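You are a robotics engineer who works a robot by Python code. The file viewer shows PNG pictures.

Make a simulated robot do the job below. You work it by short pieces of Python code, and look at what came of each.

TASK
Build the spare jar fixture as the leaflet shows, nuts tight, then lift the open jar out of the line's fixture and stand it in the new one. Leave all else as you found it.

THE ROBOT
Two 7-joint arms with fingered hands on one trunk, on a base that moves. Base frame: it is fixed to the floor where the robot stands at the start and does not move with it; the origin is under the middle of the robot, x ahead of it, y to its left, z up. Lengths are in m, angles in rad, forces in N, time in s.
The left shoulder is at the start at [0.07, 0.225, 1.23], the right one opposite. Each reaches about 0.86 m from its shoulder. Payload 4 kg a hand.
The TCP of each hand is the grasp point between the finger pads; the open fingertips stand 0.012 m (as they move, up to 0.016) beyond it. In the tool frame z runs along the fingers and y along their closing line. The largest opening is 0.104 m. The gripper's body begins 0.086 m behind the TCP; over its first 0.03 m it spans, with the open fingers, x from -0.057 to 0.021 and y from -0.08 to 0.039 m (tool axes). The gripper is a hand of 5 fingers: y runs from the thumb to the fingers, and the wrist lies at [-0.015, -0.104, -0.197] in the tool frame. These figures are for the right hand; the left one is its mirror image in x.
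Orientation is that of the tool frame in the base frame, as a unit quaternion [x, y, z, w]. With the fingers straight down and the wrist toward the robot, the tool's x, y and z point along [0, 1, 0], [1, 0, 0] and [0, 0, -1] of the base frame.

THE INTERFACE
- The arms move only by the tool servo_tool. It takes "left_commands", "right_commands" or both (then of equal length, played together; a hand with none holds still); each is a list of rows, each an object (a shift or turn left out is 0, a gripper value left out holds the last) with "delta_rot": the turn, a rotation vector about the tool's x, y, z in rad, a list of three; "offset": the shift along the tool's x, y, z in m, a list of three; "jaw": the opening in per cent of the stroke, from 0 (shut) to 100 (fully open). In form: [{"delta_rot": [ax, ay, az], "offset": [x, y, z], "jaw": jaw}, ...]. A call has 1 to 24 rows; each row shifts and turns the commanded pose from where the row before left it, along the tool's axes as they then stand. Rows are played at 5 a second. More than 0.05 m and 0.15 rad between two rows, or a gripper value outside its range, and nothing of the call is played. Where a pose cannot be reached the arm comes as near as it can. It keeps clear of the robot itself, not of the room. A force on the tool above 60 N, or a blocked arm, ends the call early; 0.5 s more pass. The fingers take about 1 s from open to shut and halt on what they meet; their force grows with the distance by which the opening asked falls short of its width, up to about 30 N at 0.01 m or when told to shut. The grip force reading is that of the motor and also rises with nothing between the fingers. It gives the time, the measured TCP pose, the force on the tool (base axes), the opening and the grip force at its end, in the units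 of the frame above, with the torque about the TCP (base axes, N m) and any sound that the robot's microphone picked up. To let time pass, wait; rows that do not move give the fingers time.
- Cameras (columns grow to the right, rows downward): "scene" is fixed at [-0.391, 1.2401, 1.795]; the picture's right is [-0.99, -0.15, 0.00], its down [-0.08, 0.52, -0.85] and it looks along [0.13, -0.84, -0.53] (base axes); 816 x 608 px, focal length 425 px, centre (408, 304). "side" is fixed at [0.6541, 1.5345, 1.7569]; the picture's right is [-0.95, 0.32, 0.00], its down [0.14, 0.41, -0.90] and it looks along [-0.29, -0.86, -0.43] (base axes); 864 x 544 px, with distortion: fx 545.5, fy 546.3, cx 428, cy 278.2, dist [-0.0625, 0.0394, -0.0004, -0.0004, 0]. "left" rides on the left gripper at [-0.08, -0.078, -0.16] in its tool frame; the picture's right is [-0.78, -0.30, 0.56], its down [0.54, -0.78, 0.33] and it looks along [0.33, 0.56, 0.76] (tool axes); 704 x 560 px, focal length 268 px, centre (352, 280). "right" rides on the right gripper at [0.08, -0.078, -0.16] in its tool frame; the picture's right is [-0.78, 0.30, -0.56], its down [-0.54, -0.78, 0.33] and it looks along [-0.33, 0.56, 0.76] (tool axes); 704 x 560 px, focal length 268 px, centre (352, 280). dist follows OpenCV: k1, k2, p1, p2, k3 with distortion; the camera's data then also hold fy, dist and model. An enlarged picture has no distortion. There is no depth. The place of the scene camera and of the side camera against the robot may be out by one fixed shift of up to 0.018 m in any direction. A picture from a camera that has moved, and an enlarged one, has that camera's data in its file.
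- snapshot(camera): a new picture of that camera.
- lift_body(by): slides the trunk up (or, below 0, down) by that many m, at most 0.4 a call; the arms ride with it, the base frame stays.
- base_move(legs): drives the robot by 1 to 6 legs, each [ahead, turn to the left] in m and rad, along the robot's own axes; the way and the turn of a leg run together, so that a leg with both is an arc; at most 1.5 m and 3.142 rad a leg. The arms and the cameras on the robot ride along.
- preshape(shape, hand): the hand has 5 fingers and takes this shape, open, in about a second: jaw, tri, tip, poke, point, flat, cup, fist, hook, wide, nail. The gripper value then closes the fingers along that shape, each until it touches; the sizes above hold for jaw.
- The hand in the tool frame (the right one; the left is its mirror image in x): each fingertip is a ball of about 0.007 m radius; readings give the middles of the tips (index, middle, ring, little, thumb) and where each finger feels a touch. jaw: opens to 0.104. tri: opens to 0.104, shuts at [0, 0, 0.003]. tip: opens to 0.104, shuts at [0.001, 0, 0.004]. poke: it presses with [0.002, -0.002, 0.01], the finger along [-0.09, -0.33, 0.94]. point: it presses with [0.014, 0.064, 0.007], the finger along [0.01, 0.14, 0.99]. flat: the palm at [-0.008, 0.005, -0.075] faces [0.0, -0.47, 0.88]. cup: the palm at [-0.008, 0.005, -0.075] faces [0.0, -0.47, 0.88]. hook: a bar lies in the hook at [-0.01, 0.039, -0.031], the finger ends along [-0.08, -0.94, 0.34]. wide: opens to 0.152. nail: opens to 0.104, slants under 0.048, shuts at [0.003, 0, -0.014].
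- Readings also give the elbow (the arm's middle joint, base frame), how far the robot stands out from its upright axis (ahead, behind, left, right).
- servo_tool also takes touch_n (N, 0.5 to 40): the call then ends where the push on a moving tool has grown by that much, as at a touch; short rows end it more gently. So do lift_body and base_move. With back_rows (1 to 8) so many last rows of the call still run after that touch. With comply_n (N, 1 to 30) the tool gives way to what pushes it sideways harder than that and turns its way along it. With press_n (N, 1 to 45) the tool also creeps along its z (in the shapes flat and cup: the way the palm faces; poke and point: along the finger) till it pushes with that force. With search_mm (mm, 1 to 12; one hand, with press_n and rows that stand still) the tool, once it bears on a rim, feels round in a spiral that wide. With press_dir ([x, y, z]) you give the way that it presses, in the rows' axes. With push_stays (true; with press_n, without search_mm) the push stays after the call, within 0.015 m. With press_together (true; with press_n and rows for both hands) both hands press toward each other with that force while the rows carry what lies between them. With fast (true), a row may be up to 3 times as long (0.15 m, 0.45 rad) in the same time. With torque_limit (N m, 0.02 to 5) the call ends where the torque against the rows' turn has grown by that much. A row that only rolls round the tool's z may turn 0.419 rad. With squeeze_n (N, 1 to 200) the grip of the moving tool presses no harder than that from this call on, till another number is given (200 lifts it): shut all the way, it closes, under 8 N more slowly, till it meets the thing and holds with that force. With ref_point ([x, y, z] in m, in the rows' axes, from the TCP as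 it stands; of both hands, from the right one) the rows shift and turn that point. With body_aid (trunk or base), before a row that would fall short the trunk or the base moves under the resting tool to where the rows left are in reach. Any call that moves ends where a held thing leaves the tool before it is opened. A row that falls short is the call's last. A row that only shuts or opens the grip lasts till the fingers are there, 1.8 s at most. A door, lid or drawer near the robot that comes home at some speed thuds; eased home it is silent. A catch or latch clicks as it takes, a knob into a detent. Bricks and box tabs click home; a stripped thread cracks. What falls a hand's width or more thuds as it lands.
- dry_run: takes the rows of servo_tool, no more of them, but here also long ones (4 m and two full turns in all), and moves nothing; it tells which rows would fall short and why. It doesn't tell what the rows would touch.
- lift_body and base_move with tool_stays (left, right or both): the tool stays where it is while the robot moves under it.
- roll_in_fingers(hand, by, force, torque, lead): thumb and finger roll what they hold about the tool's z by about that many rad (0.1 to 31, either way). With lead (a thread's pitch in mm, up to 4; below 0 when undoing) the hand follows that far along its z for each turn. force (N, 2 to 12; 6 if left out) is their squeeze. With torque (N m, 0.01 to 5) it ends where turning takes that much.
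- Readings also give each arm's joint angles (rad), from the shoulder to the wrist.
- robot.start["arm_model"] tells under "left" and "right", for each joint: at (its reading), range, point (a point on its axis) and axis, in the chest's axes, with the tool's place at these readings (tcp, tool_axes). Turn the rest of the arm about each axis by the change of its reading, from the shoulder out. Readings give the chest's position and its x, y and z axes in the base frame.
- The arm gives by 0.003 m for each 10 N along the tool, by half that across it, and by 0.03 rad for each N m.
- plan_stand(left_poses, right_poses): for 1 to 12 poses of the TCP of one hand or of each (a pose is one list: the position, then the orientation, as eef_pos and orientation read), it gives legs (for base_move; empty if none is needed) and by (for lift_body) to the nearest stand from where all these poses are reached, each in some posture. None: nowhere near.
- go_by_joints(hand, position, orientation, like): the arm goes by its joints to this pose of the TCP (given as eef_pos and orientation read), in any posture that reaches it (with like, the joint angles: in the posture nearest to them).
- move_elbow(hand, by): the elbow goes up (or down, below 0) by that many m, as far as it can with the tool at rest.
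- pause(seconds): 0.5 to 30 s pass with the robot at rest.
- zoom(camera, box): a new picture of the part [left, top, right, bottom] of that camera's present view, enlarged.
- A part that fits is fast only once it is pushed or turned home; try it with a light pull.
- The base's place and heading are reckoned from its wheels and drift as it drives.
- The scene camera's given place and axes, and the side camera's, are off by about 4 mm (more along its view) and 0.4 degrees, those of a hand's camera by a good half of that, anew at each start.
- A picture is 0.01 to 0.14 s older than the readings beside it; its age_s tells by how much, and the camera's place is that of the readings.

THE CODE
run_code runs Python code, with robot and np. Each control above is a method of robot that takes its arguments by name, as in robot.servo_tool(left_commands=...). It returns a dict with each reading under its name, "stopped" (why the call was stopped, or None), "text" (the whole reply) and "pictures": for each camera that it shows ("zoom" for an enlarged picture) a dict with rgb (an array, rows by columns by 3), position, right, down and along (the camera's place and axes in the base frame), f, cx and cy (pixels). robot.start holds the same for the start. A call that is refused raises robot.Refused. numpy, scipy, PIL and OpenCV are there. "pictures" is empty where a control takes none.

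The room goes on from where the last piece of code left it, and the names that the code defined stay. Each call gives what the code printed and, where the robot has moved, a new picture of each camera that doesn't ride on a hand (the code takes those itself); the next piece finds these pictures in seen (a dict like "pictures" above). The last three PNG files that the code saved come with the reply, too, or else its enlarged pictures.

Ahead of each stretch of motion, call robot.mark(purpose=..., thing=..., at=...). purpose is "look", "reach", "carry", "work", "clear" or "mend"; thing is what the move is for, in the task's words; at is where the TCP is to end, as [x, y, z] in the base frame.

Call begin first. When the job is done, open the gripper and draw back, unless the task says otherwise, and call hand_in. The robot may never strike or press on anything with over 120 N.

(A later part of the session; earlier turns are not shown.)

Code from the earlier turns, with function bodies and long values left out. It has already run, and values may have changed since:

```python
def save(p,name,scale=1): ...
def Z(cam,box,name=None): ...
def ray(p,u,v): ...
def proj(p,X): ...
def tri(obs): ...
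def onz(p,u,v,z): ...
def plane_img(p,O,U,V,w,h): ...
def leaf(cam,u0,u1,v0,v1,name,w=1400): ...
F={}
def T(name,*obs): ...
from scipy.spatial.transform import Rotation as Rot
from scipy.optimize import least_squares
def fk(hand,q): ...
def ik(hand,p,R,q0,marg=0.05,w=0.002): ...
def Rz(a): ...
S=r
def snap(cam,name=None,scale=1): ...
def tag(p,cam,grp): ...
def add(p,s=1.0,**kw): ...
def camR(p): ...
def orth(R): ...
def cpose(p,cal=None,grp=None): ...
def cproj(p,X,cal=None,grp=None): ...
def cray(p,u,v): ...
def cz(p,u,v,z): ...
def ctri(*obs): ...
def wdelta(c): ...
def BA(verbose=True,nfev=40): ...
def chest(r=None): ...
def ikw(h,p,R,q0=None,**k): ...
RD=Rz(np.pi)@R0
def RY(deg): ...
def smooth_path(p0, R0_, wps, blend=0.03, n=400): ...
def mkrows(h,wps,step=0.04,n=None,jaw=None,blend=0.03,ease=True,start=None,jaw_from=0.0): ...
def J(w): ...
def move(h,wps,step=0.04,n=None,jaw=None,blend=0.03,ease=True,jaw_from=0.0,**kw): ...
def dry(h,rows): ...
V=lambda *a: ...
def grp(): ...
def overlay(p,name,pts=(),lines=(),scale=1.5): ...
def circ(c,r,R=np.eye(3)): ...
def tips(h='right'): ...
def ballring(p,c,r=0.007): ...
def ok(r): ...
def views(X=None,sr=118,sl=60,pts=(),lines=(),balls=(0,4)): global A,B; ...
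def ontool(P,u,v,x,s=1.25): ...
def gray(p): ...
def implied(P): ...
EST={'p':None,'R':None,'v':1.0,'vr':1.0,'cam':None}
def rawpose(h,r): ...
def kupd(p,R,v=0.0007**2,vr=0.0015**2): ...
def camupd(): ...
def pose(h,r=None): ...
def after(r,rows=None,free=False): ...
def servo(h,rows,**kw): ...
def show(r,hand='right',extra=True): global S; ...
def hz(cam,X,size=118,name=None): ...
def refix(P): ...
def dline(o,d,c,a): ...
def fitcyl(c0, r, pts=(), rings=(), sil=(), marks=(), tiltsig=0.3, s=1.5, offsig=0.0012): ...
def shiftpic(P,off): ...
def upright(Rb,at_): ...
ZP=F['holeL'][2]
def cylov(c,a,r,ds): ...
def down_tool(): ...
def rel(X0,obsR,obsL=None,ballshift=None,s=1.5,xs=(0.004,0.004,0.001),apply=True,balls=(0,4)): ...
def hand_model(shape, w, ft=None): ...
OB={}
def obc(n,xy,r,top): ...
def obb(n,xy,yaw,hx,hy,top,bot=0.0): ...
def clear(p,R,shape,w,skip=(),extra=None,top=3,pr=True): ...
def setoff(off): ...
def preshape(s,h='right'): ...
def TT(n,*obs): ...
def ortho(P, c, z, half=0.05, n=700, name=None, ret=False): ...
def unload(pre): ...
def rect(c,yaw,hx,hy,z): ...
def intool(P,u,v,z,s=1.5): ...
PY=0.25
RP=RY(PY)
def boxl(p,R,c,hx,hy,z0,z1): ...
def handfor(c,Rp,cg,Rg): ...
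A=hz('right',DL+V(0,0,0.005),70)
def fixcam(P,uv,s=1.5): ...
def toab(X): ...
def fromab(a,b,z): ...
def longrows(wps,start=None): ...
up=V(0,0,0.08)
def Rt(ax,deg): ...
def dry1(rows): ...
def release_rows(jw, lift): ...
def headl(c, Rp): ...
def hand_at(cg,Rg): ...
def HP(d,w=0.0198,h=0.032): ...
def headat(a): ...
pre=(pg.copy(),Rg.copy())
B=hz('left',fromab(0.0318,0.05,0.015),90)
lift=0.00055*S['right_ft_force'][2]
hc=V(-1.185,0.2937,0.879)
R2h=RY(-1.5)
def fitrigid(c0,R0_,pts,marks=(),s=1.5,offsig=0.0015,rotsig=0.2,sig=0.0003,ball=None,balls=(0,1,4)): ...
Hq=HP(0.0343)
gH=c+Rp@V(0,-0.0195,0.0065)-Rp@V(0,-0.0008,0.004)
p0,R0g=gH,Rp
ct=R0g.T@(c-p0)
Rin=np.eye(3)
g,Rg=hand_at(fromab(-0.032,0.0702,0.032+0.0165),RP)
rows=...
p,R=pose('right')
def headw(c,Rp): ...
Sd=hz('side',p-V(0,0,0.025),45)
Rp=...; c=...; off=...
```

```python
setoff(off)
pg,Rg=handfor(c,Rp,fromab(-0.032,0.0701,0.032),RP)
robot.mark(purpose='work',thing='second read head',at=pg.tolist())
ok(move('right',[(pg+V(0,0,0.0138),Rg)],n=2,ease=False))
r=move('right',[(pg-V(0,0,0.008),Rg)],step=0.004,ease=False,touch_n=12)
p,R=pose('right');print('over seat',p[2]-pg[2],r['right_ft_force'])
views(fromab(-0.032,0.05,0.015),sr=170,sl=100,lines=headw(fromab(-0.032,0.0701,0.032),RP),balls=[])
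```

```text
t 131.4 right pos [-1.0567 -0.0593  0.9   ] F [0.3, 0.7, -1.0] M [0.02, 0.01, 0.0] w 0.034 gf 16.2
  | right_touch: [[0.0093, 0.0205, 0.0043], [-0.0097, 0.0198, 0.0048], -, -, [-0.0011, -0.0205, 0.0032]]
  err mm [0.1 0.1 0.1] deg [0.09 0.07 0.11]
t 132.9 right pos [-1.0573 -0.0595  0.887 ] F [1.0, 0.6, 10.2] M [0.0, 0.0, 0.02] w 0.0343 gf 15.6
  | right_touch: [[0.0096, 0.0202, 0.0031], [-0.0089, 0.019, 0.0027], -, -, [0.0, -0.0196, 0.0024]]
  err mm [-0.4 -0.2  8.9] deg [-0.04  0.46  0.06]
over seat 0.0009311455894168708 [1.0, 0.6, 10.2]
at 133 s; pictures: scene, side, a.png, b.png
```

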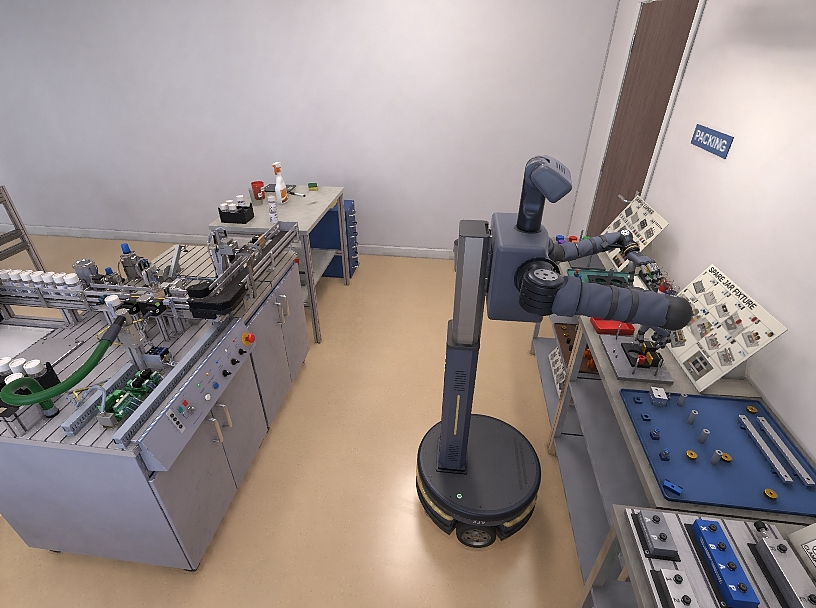

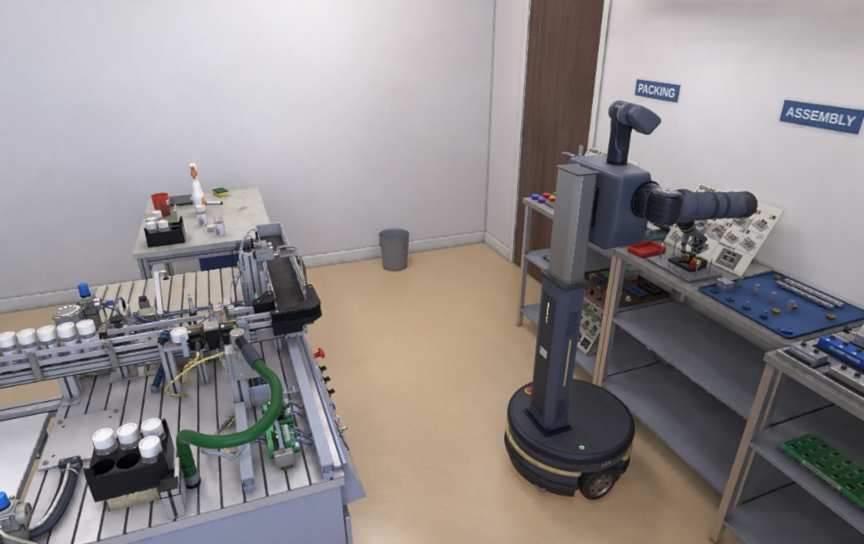

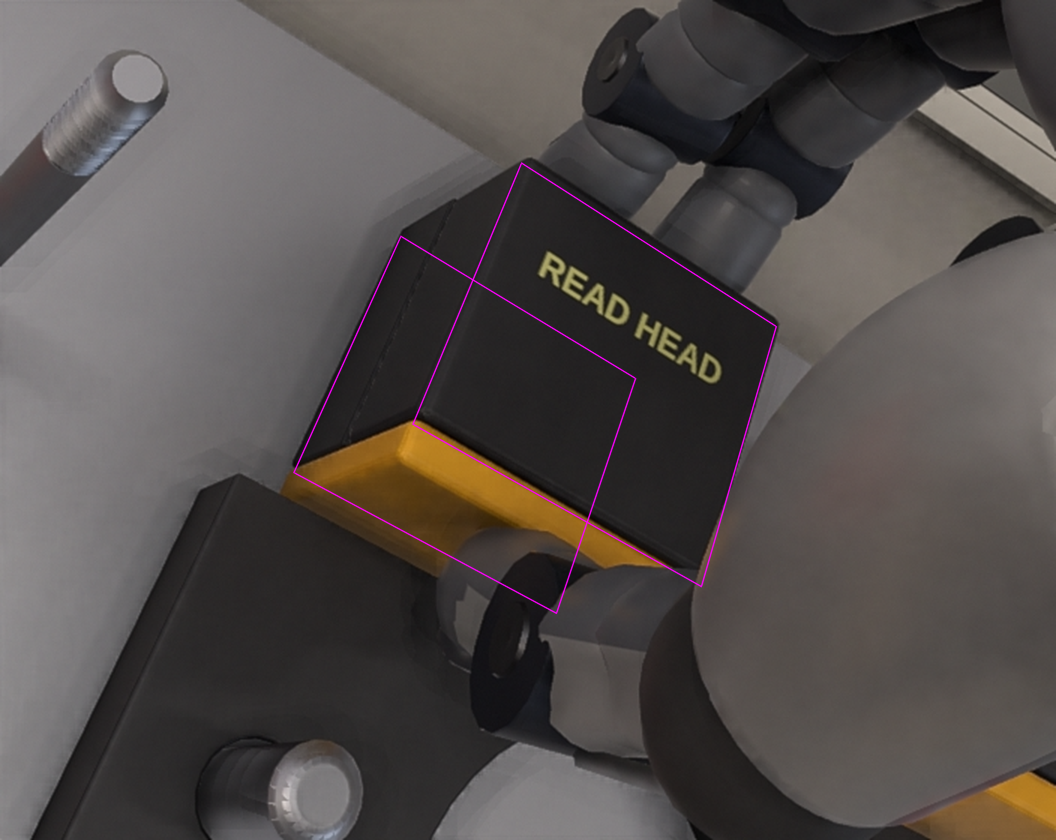

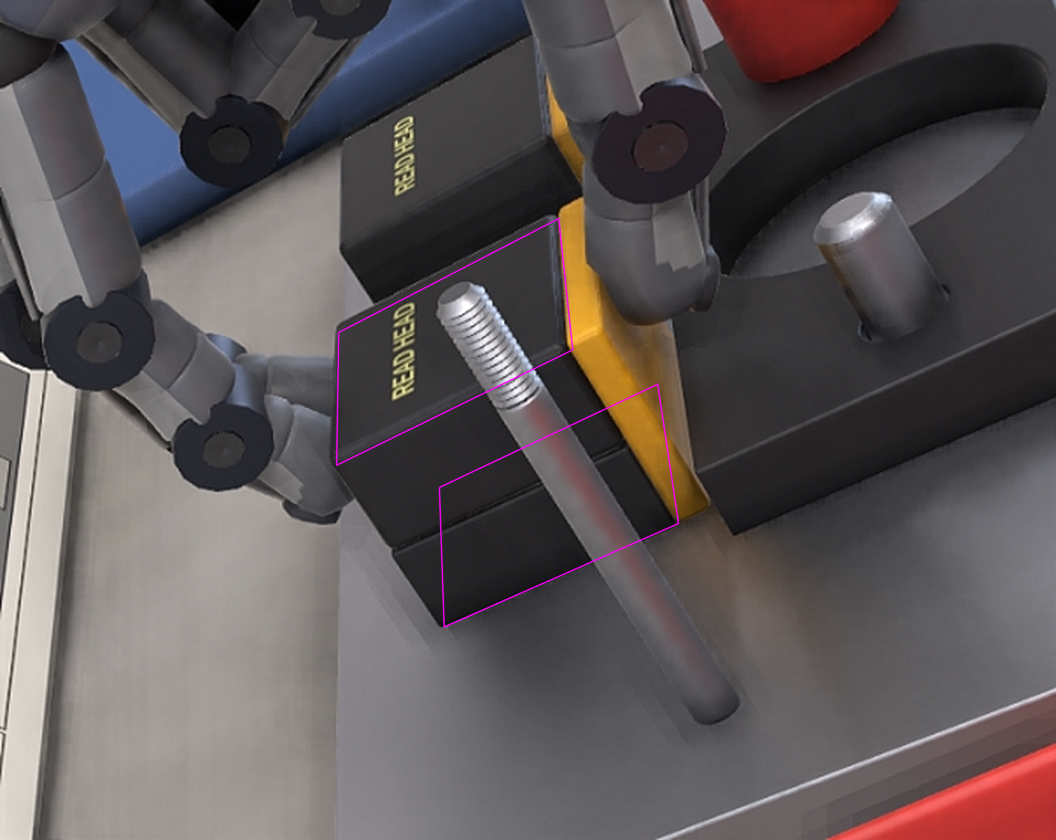

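```python
EST['p']=pg-V(0,0,0.008);EST['R']=Rg.copy();EST['v']=0.0006**2
del OB['head2'];obb('headL',fromab(-0.032,0.0505,0),np.radians(PY),0.0197,0.02,ZP+0.032)
cc=V(-1.0088,0.1797,0.8792);Rc=RY(-95.2)
gC=cc+V(0,0,-0.010)-Rc@V(0,-0.0008,0.004)
clear(gC,Rc,'tri',0.035,skip=('cyl',));gS=fromab(0,-0.066,0.026);clear(gS,RY(-90),'tri',0.035)
p,R=pose('right')
robot.mark(purpose='clear',thing='second read head',at=[p[0],p[1],0.95])
ok(servo('right',release_rows(0.046,0.008)))
robot.mark(purpose='reach',thing='clamp cylinder',at=gC.tolist())
p,R=pose('right')
rows=mkrows('right',[(V(p[0],p[1],0.96),R),(V(-1.02,0.10,0.96),RY(-65)),(gC+V(0,0,0.065),Rc),(gC+V(0,0,0.03),Rc)],step=0.042,blend=0.03,jaw=J(0.058),jaw_from=0.25)
dry1(rows);dry1(longrows([(gC+up,Rc),(gC,Rc),(gC+up,Rc),(gS+up,RY(-90)),(gS,RY(-90))]))
ok(servo('right',rows));print(pose('right')[0]-gC,S['right_joint angles'])
def cylw(c,Rp): return boxl(c,Rp,V(0,0,0),0.0235,0.018,0,0.032)
views(cc,sr=190,sl=80,lines=cylw(cc,RY(-5.2)),balls=[0,1,4],pts=[F['cylh1'],F['cylh2'],F['cylpin'],F['sp1']])
```

```text
[(np.float64(51.2), 'sp1', [0.008, 0.035, 0.004]), (np.float64(52.0), 'studBR', [0.0, -0.045, -0.055]), (np.float64(56.2), 'sp2', [0.008, 0.043, -0.017])]
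[(np.float64(11.1), 'pinC1', [0.0, -0.035, 0.003]), (np.float64(12.5), 'pinC2', [0.008, 0.035, 0.004]), (np.float64(23.2), 'nest', [0.008, 0.035, 0.004])]
t 134.6 right pos [-1.0575 -0.0596  0.8866] F [-0.1, 0.2, -0.3] M [0.01, -0.03, 0.02] w 0.0458 gf 0.0
    every row is in reach
    every row is in reach
t 138.7 right pos [-1.0085  0.1827  0.9037] F [0.7, 0.4, -0.4] M [0.04, 0.0, 0.02] w 0.057 gf 0.1
[0.0002 0.0022 0.0305] [1.616, 0.415, -2.046, 1.672, -1.705, 1.747, -0.197]
at 139 s; pictures: scene, side, a.png, b.png
```

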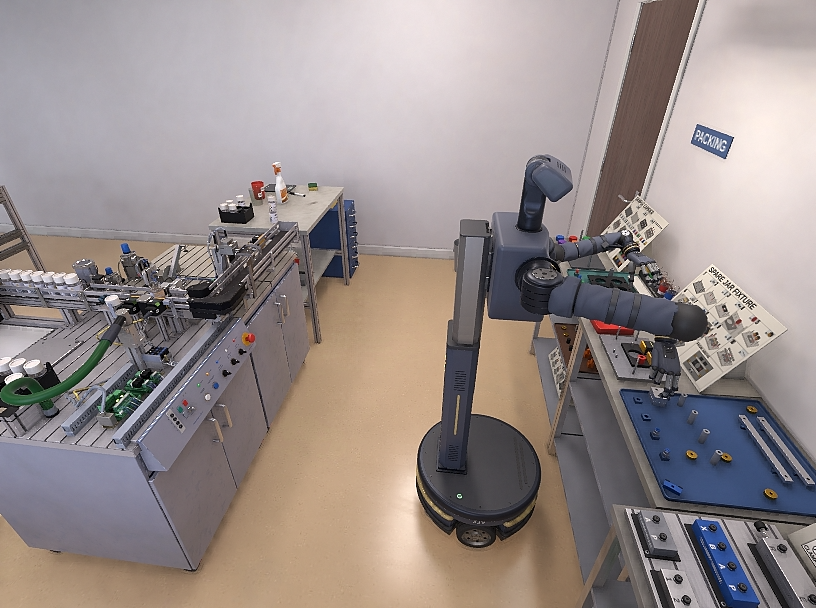

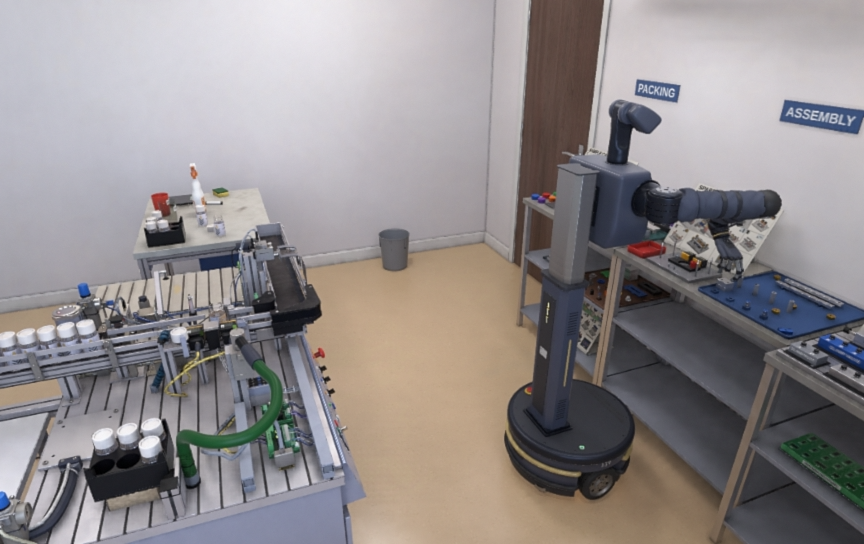

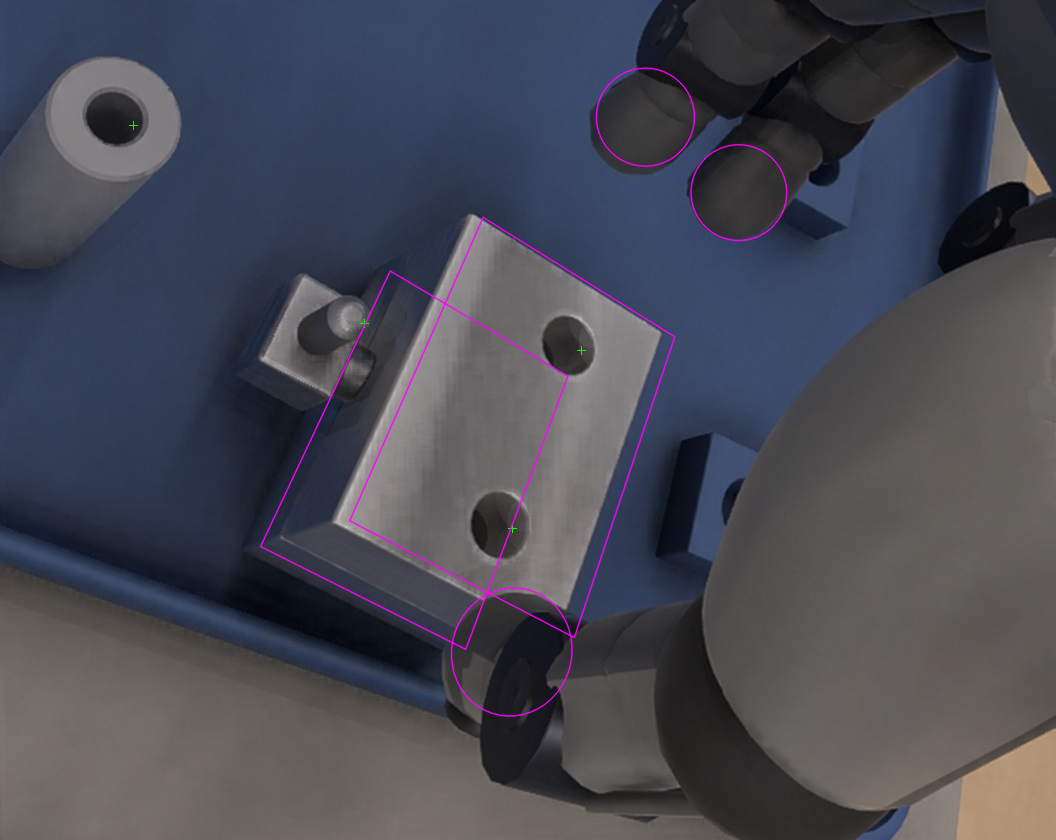

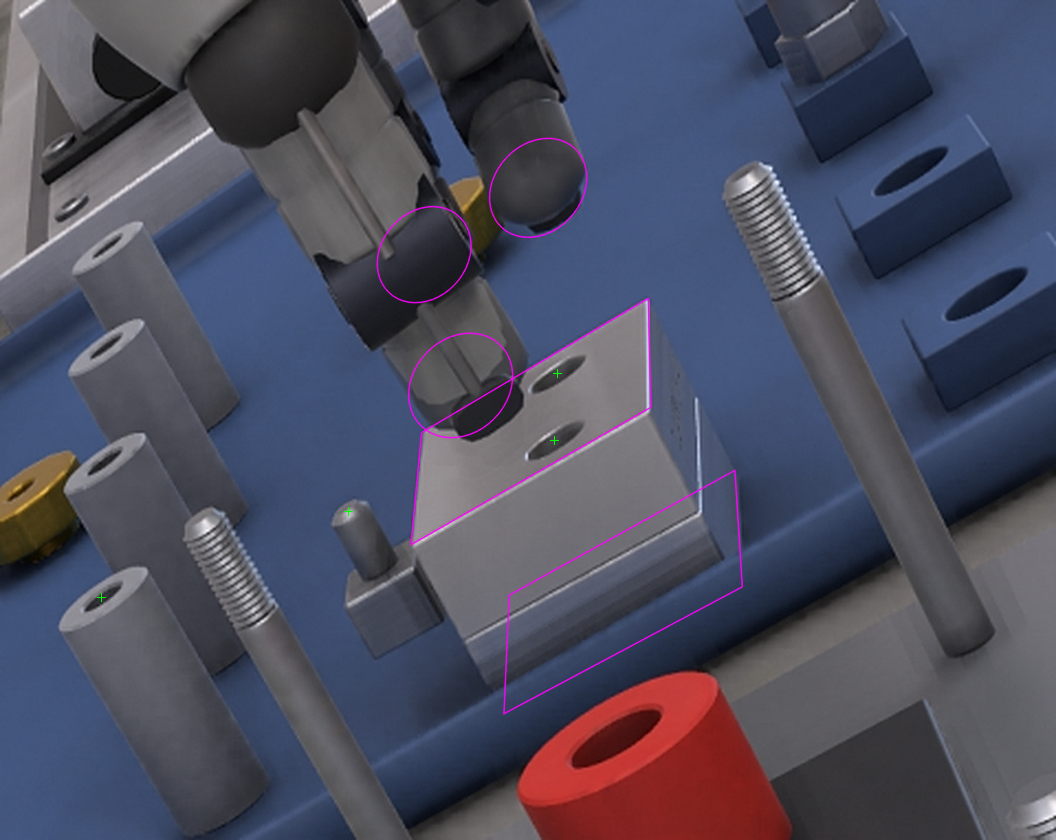

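```python
R52=RY(-5.2)
for n in('cylh1','cylh2','cylpin'): print(n,R52.T@(F[n]-cc))
Cq=dict(hl=(0.0139,-0.004,0),hr=(-0.0139,-0.004,0),pin=(0,0.0277,-0.002),tbl=(0.0237,0.0178,0),tbr=(-0.0237,0.0178,0),tfl=(0.0237,-0.0178,0),tfr=(-0.0237,-0.0178,0),bbl=(0.0237,0.0178,0.032),bfl=(0.0237,-0.0178,0.032),bfr=(-0.0237,-0.0178,0.032),bbr=(-0.0237,0.0178,0.032))
c,Rp,off=fitrigid(cc,R52,[(A,500,525,Cq['hl']),(A,569,345,Cq['hr']),(A,349,315,Cq['pin']),(A,471,213,Cq['tbr']),(A,662,333,Cq['tfr']),(A,335,520,Cq['tbl']),
  (B,554,440,Cq['hl']),(B,556,374,Cq['hr']),(B,349,508,Cq['pin']),(B,650,298,Cq['tfr']),(B,651,409,Cq['tfl']),(B,413,544,Cq['tbl'])],marks=[(A,115,117,F['sp1'])],rotsig=np.array([0.005,0.005,0.1]))
setoff(off)
Rc=Rp@Rt('z',90)
print(np.degrees(Rot.from_matrix(Rc@RD.T).as_rotvec()))
gC=c+V(0,0,-0.010)-Rc@V(0,-0.0008,0.004)
ok(move('right',[(gC,Rc)],step=0.012))
ok(servo('right',[{'jaw':0}],squeeze_n=18));print(S['right_fingertips'])
ct=Rc.T@(c-gC);Rin=Rc.T@Rp
CS=fromab(-0.0001,-0.066,0.032)
g,Rg=hand_at(CS+V(0,0,0.0165),RP)
p,R=pose('right')
robot.mark(purpose='carry',thing='clamp cylinder',at=(g-V(0,0,0.0165)).tolist())
rows=mkrows('right',[(V(p[0],p[1],0.97),R),(V(g[0],g[1],0.97),Rg),(g,Rg)],step=0.04,blend=0.03);print(len(rows));dry1(rows)
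ok(servo('right',rows));print(pose('right')[0]-g)
p,R=pose('right')
views(p-V(0,0,0.02),sr=220,sl=110,lines=cylw(p+R@ct,R@Rin),pts=[F['studFL'],F['pinC2'],F['pinC1'],F['holeL']+V(0,0,0.0293)],balls=[])
Sd=hz('side',p-V(0,0,0.02),45);overlay(Sd,'c.png',lines=cylw(p+R@ct,R@Rin),pts=[F['studFR'],F['pinC2'],F['pinC1']])
```

```text
cylh1 [ 0.0145 -0.0038 -0.    ]
cylh2 [-0.0134 -0.004  -0.0001]
cylpin [ 0.0005  0.0279 -0.0023]
c [-1.0087  0.1792  0.8793] rot deg [ 0.03  0.21 -0.22] off [0.0023 0.0001 0.    ] res mm [0.18 0.05 0.43 0.07 0.04 0.23 0.25 0.27 0.46 0.31 0.25 0.22 0.03]
[ -0.1455   0.1839 -95.4223]
t 139.9 right pos [-1.0121  0.1796  0.8723] F [-0.4, 0.2, -0.5] M [0.0, 0.0, -0.02] w 0.057 gf 0.0
  err mm [-3.4 -0.4 -1. ] deg [ 0.14 -0.37  0.1 ]
t 141.4 right pos [-1.0114  0.1792  0.8727] F [0.12, 0.12, -0.25] M [0.02, 0.01, 0.02] w 0.0414 gf 18.1
  | right_touch: [[0.0083, 0.0241, 0.0046], [-0.0088, 0.0242, 0.0047], -, -, [-0.0002, -0.0239, 0.003]]
[[0.0084, 0.0283, 0.0044], [-0.0087, 0.029, 0.0046], [-0.0253, -0.0067, -0.0613], [-0.0362, -0.0071, -0.0671], [0.0005, -0.0288, 0.0032]]
12
    every row is in reach
t 144.5 right pos [-0.9393 -0.028   0.9022] F [-0.4, -0.1, -2.1] M [0.01, -0.03, -0.02] w 0.0407 gf 17.9
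  | right_touch: [[0.0087, 0.0241, 0.0046], [-0.0091, 0.024, 0.0045], -, -, [-0.0008, -0.0234, 0.0033]]
[-0.0005 -0.0015  0.003 ]
at 144 s; pictures: scene, side, a.png, b.png, c.png
```

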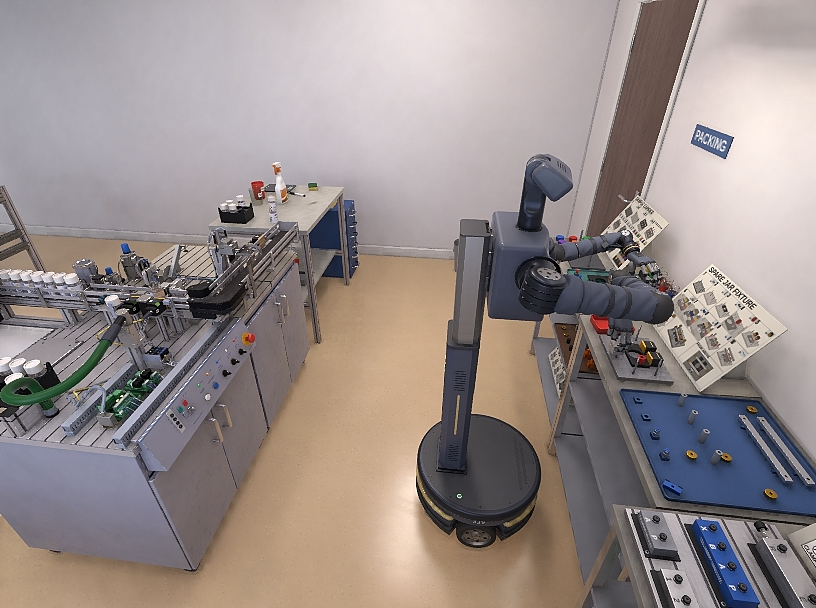

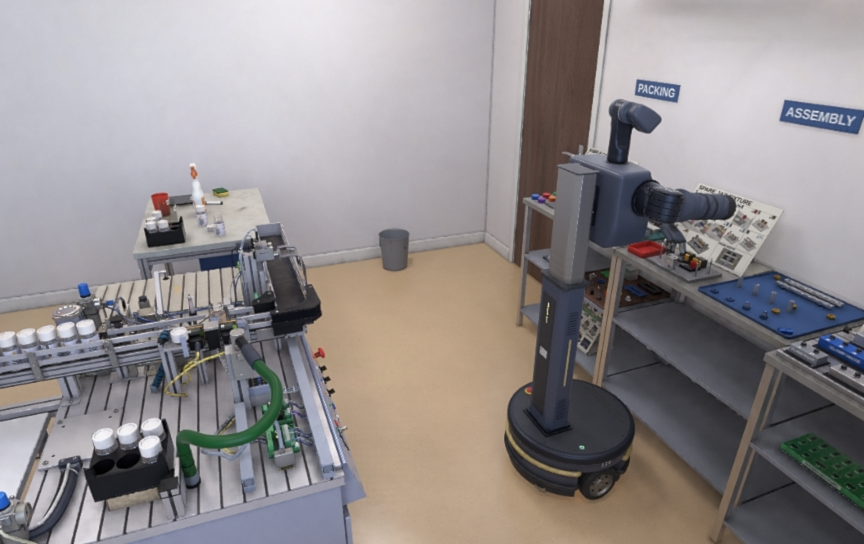

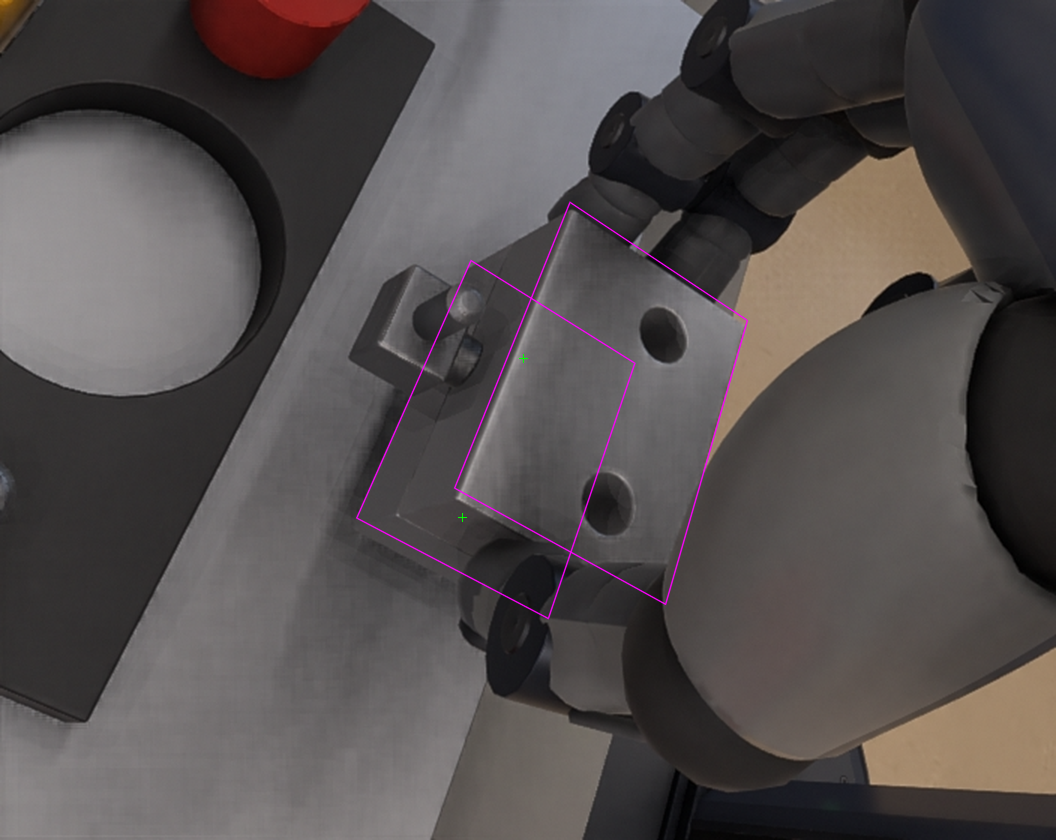

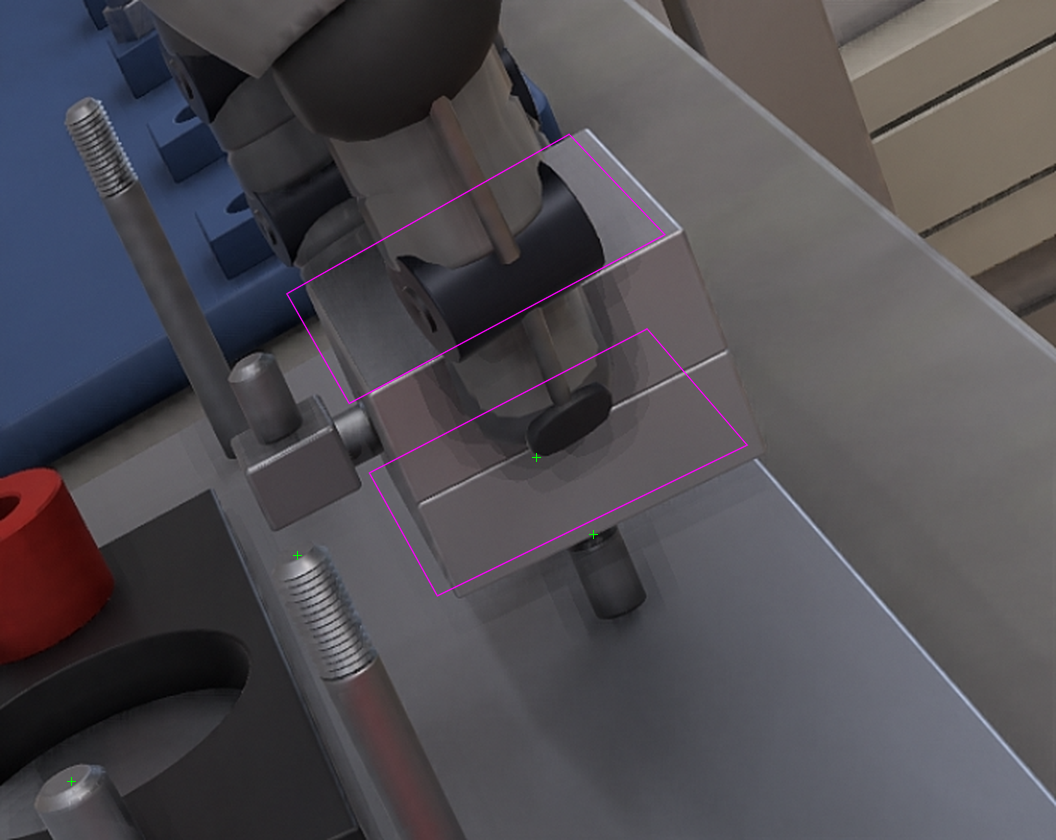

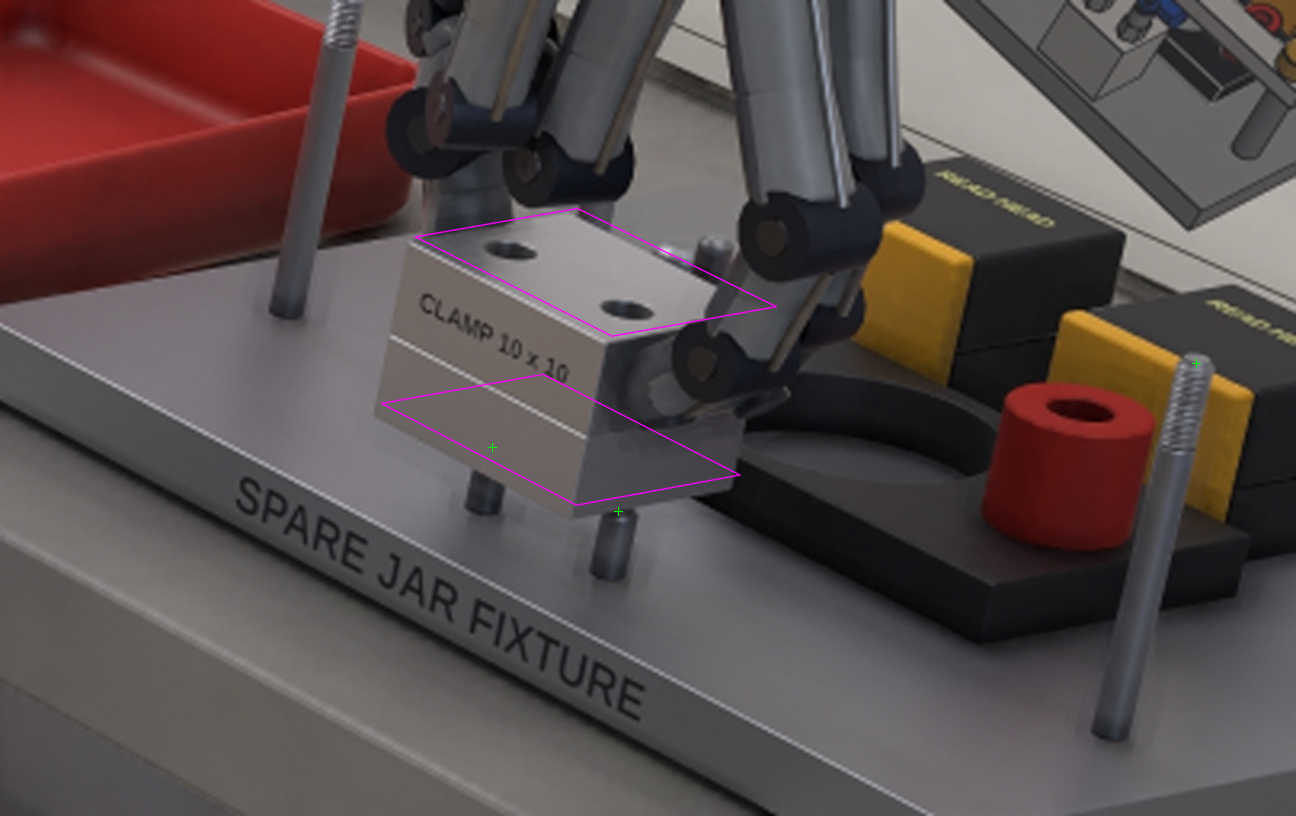

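View /tmp/a.png

```text
The path /tmp/a.png does not exist. Please provide a valid path.
```

```python
p,R=pose('right')
pts=[(A,608,503,Cq['hl']),(A,663,335,Cq['hr']),(A,466,300,Cq['pin']),(A,574,210,Cq['tbr']),(A,457,498,Cq['tbl']),
(B,587,129,Cq['tfr']),(B,682,231,Cq['tfl']),(B,368,396,Cq['tbl']),(B,459,597,Cq['bbl']),(B,765,453,Cq['bfl']),(B,252,366,Cq['pin']),
(Sd,511,250,Cq['hl']),(Sd,628,310,Cq['hr']),(Sd,410,242,Cq['tfl']),(Sd,607,342,Cq['tfr']),(Sd,375,414,Cq['bfl']),(Sd,573,518,Cq['bfr'])]
c,Rp,off=fitrigid(p+R@ct,RP,pts)
print(p+R@ct,CS)
for P,n in [(A,'a.png'),(B,'b.png'),(Sd,'c.png')]:
    o=off if P['cam']=='right' else 0
    overlay(P,n,lines=[np.array(l)-o for l in cylw(c,Rp)],pts=[F[k]-o for k in ['studFL','studFR','studBL','studBR']])
import os;print(os.getcwd())
```

```text
c [-0.9374 -0.0282  0.9072] rot deg [ 0.19  0.67 -0.3 ] off [0.001 0.001 0.   ] res mm [0.08 0.1  0.59 0.32 0.2  0.32 0.34 0.35 1.01 1.12 0.51 0.64 0.3  0.71 0.45 0.42 0.84]
[-0.9393 -0.0288  0.9082] [-0.9388 -0.0273  0.8887]
/workdir/runs/start0
at 144 s; pictures: a.png, b.png, c.png
```

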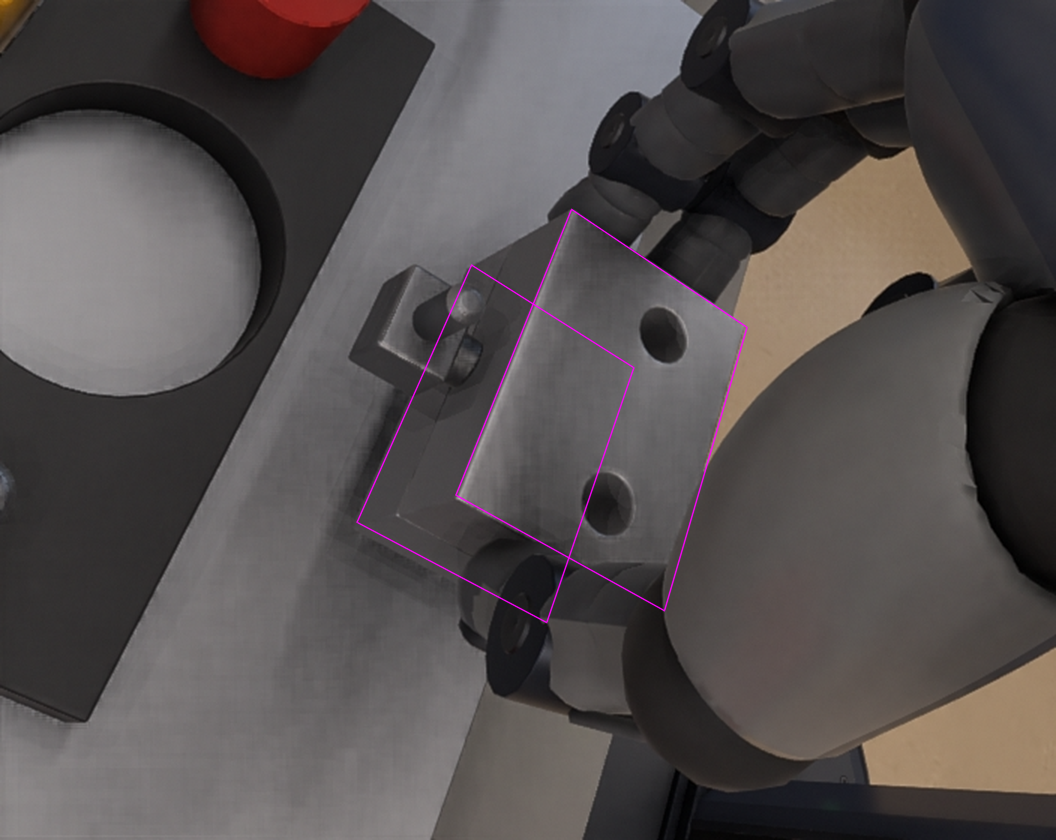

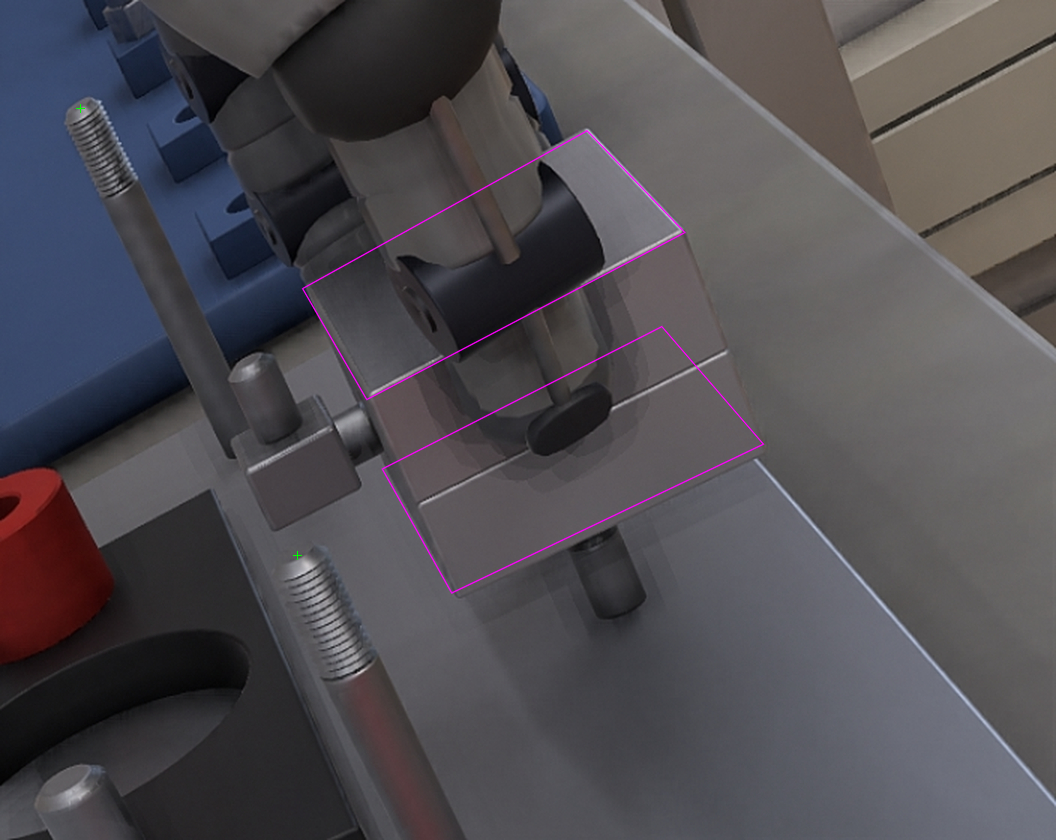

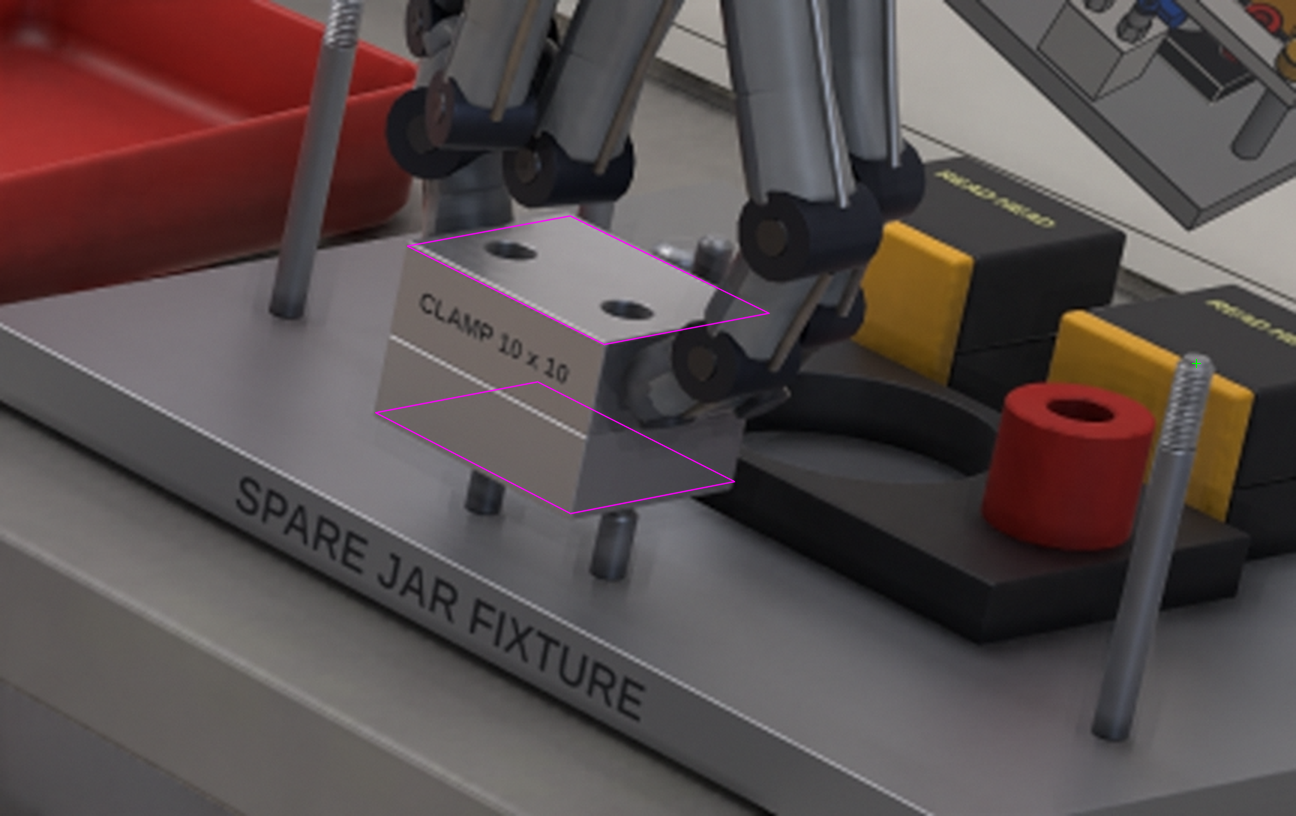

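```python
setoff(off)
pg,Rg=handfor(c,Rp,CS,RP)
robot.mark(purpose='work',thing='clamp cylinder',at=pg.tolist())
ok(move('right',[(pg+V(0,0,0.0138),Rg)],n=2))
r=move('right',[(pg-V(0,0,0.006),Rg)],step=0.004,ease=False,touch_n=12)
print(pg)
views(CS,lines=cylw(CS,RP),balls=(0,1,4))
Sd=hz('side',CS,110);overlay(Sd,'c.png',lines=cylw(CS,RP))
```

```text
t 145.3 right pos [-0.9423 -0.0284  0.8984] F [-0.1, -0.2, -0.3] M [0.03, 0.0, 0.01] w 0.0406 gf 18.0
  | right_touch: [[0.0085, 0.0237, 0.0041], [-0.0093, 0.0238, 0.0043], -, -, [0.0002, -0.0238, 0.0026]]
  err mm [-2.6 -2.3  0.8] deg [-0.23  0.04  0.14]
t 147.1 right pos [-0.9393 -0.026   0.8855] F [-2.9, -1.0, 0.8] M [0.05, -0.02, -0.03] w 0.0412 gf 17.8
  | right_touch: [[0.0088, 0.024, 0.0036], [-0.0086, 0.024, 0.0028], -, -, [0.0004, -0.0234, 0.0024]]
  | stopped in row 6 (right hand): the force on the tool changed by as much as was asked; the commanded pose now lies on the row's line, as far along as the tool got
  err mm [0.3 0.1 7.8] deg [-0.07  0.44 -0.03]
[-0.9396 -0.0261  0.8837]
at 147 s; pictures: scene, side, a.png, b.png, c.png
```

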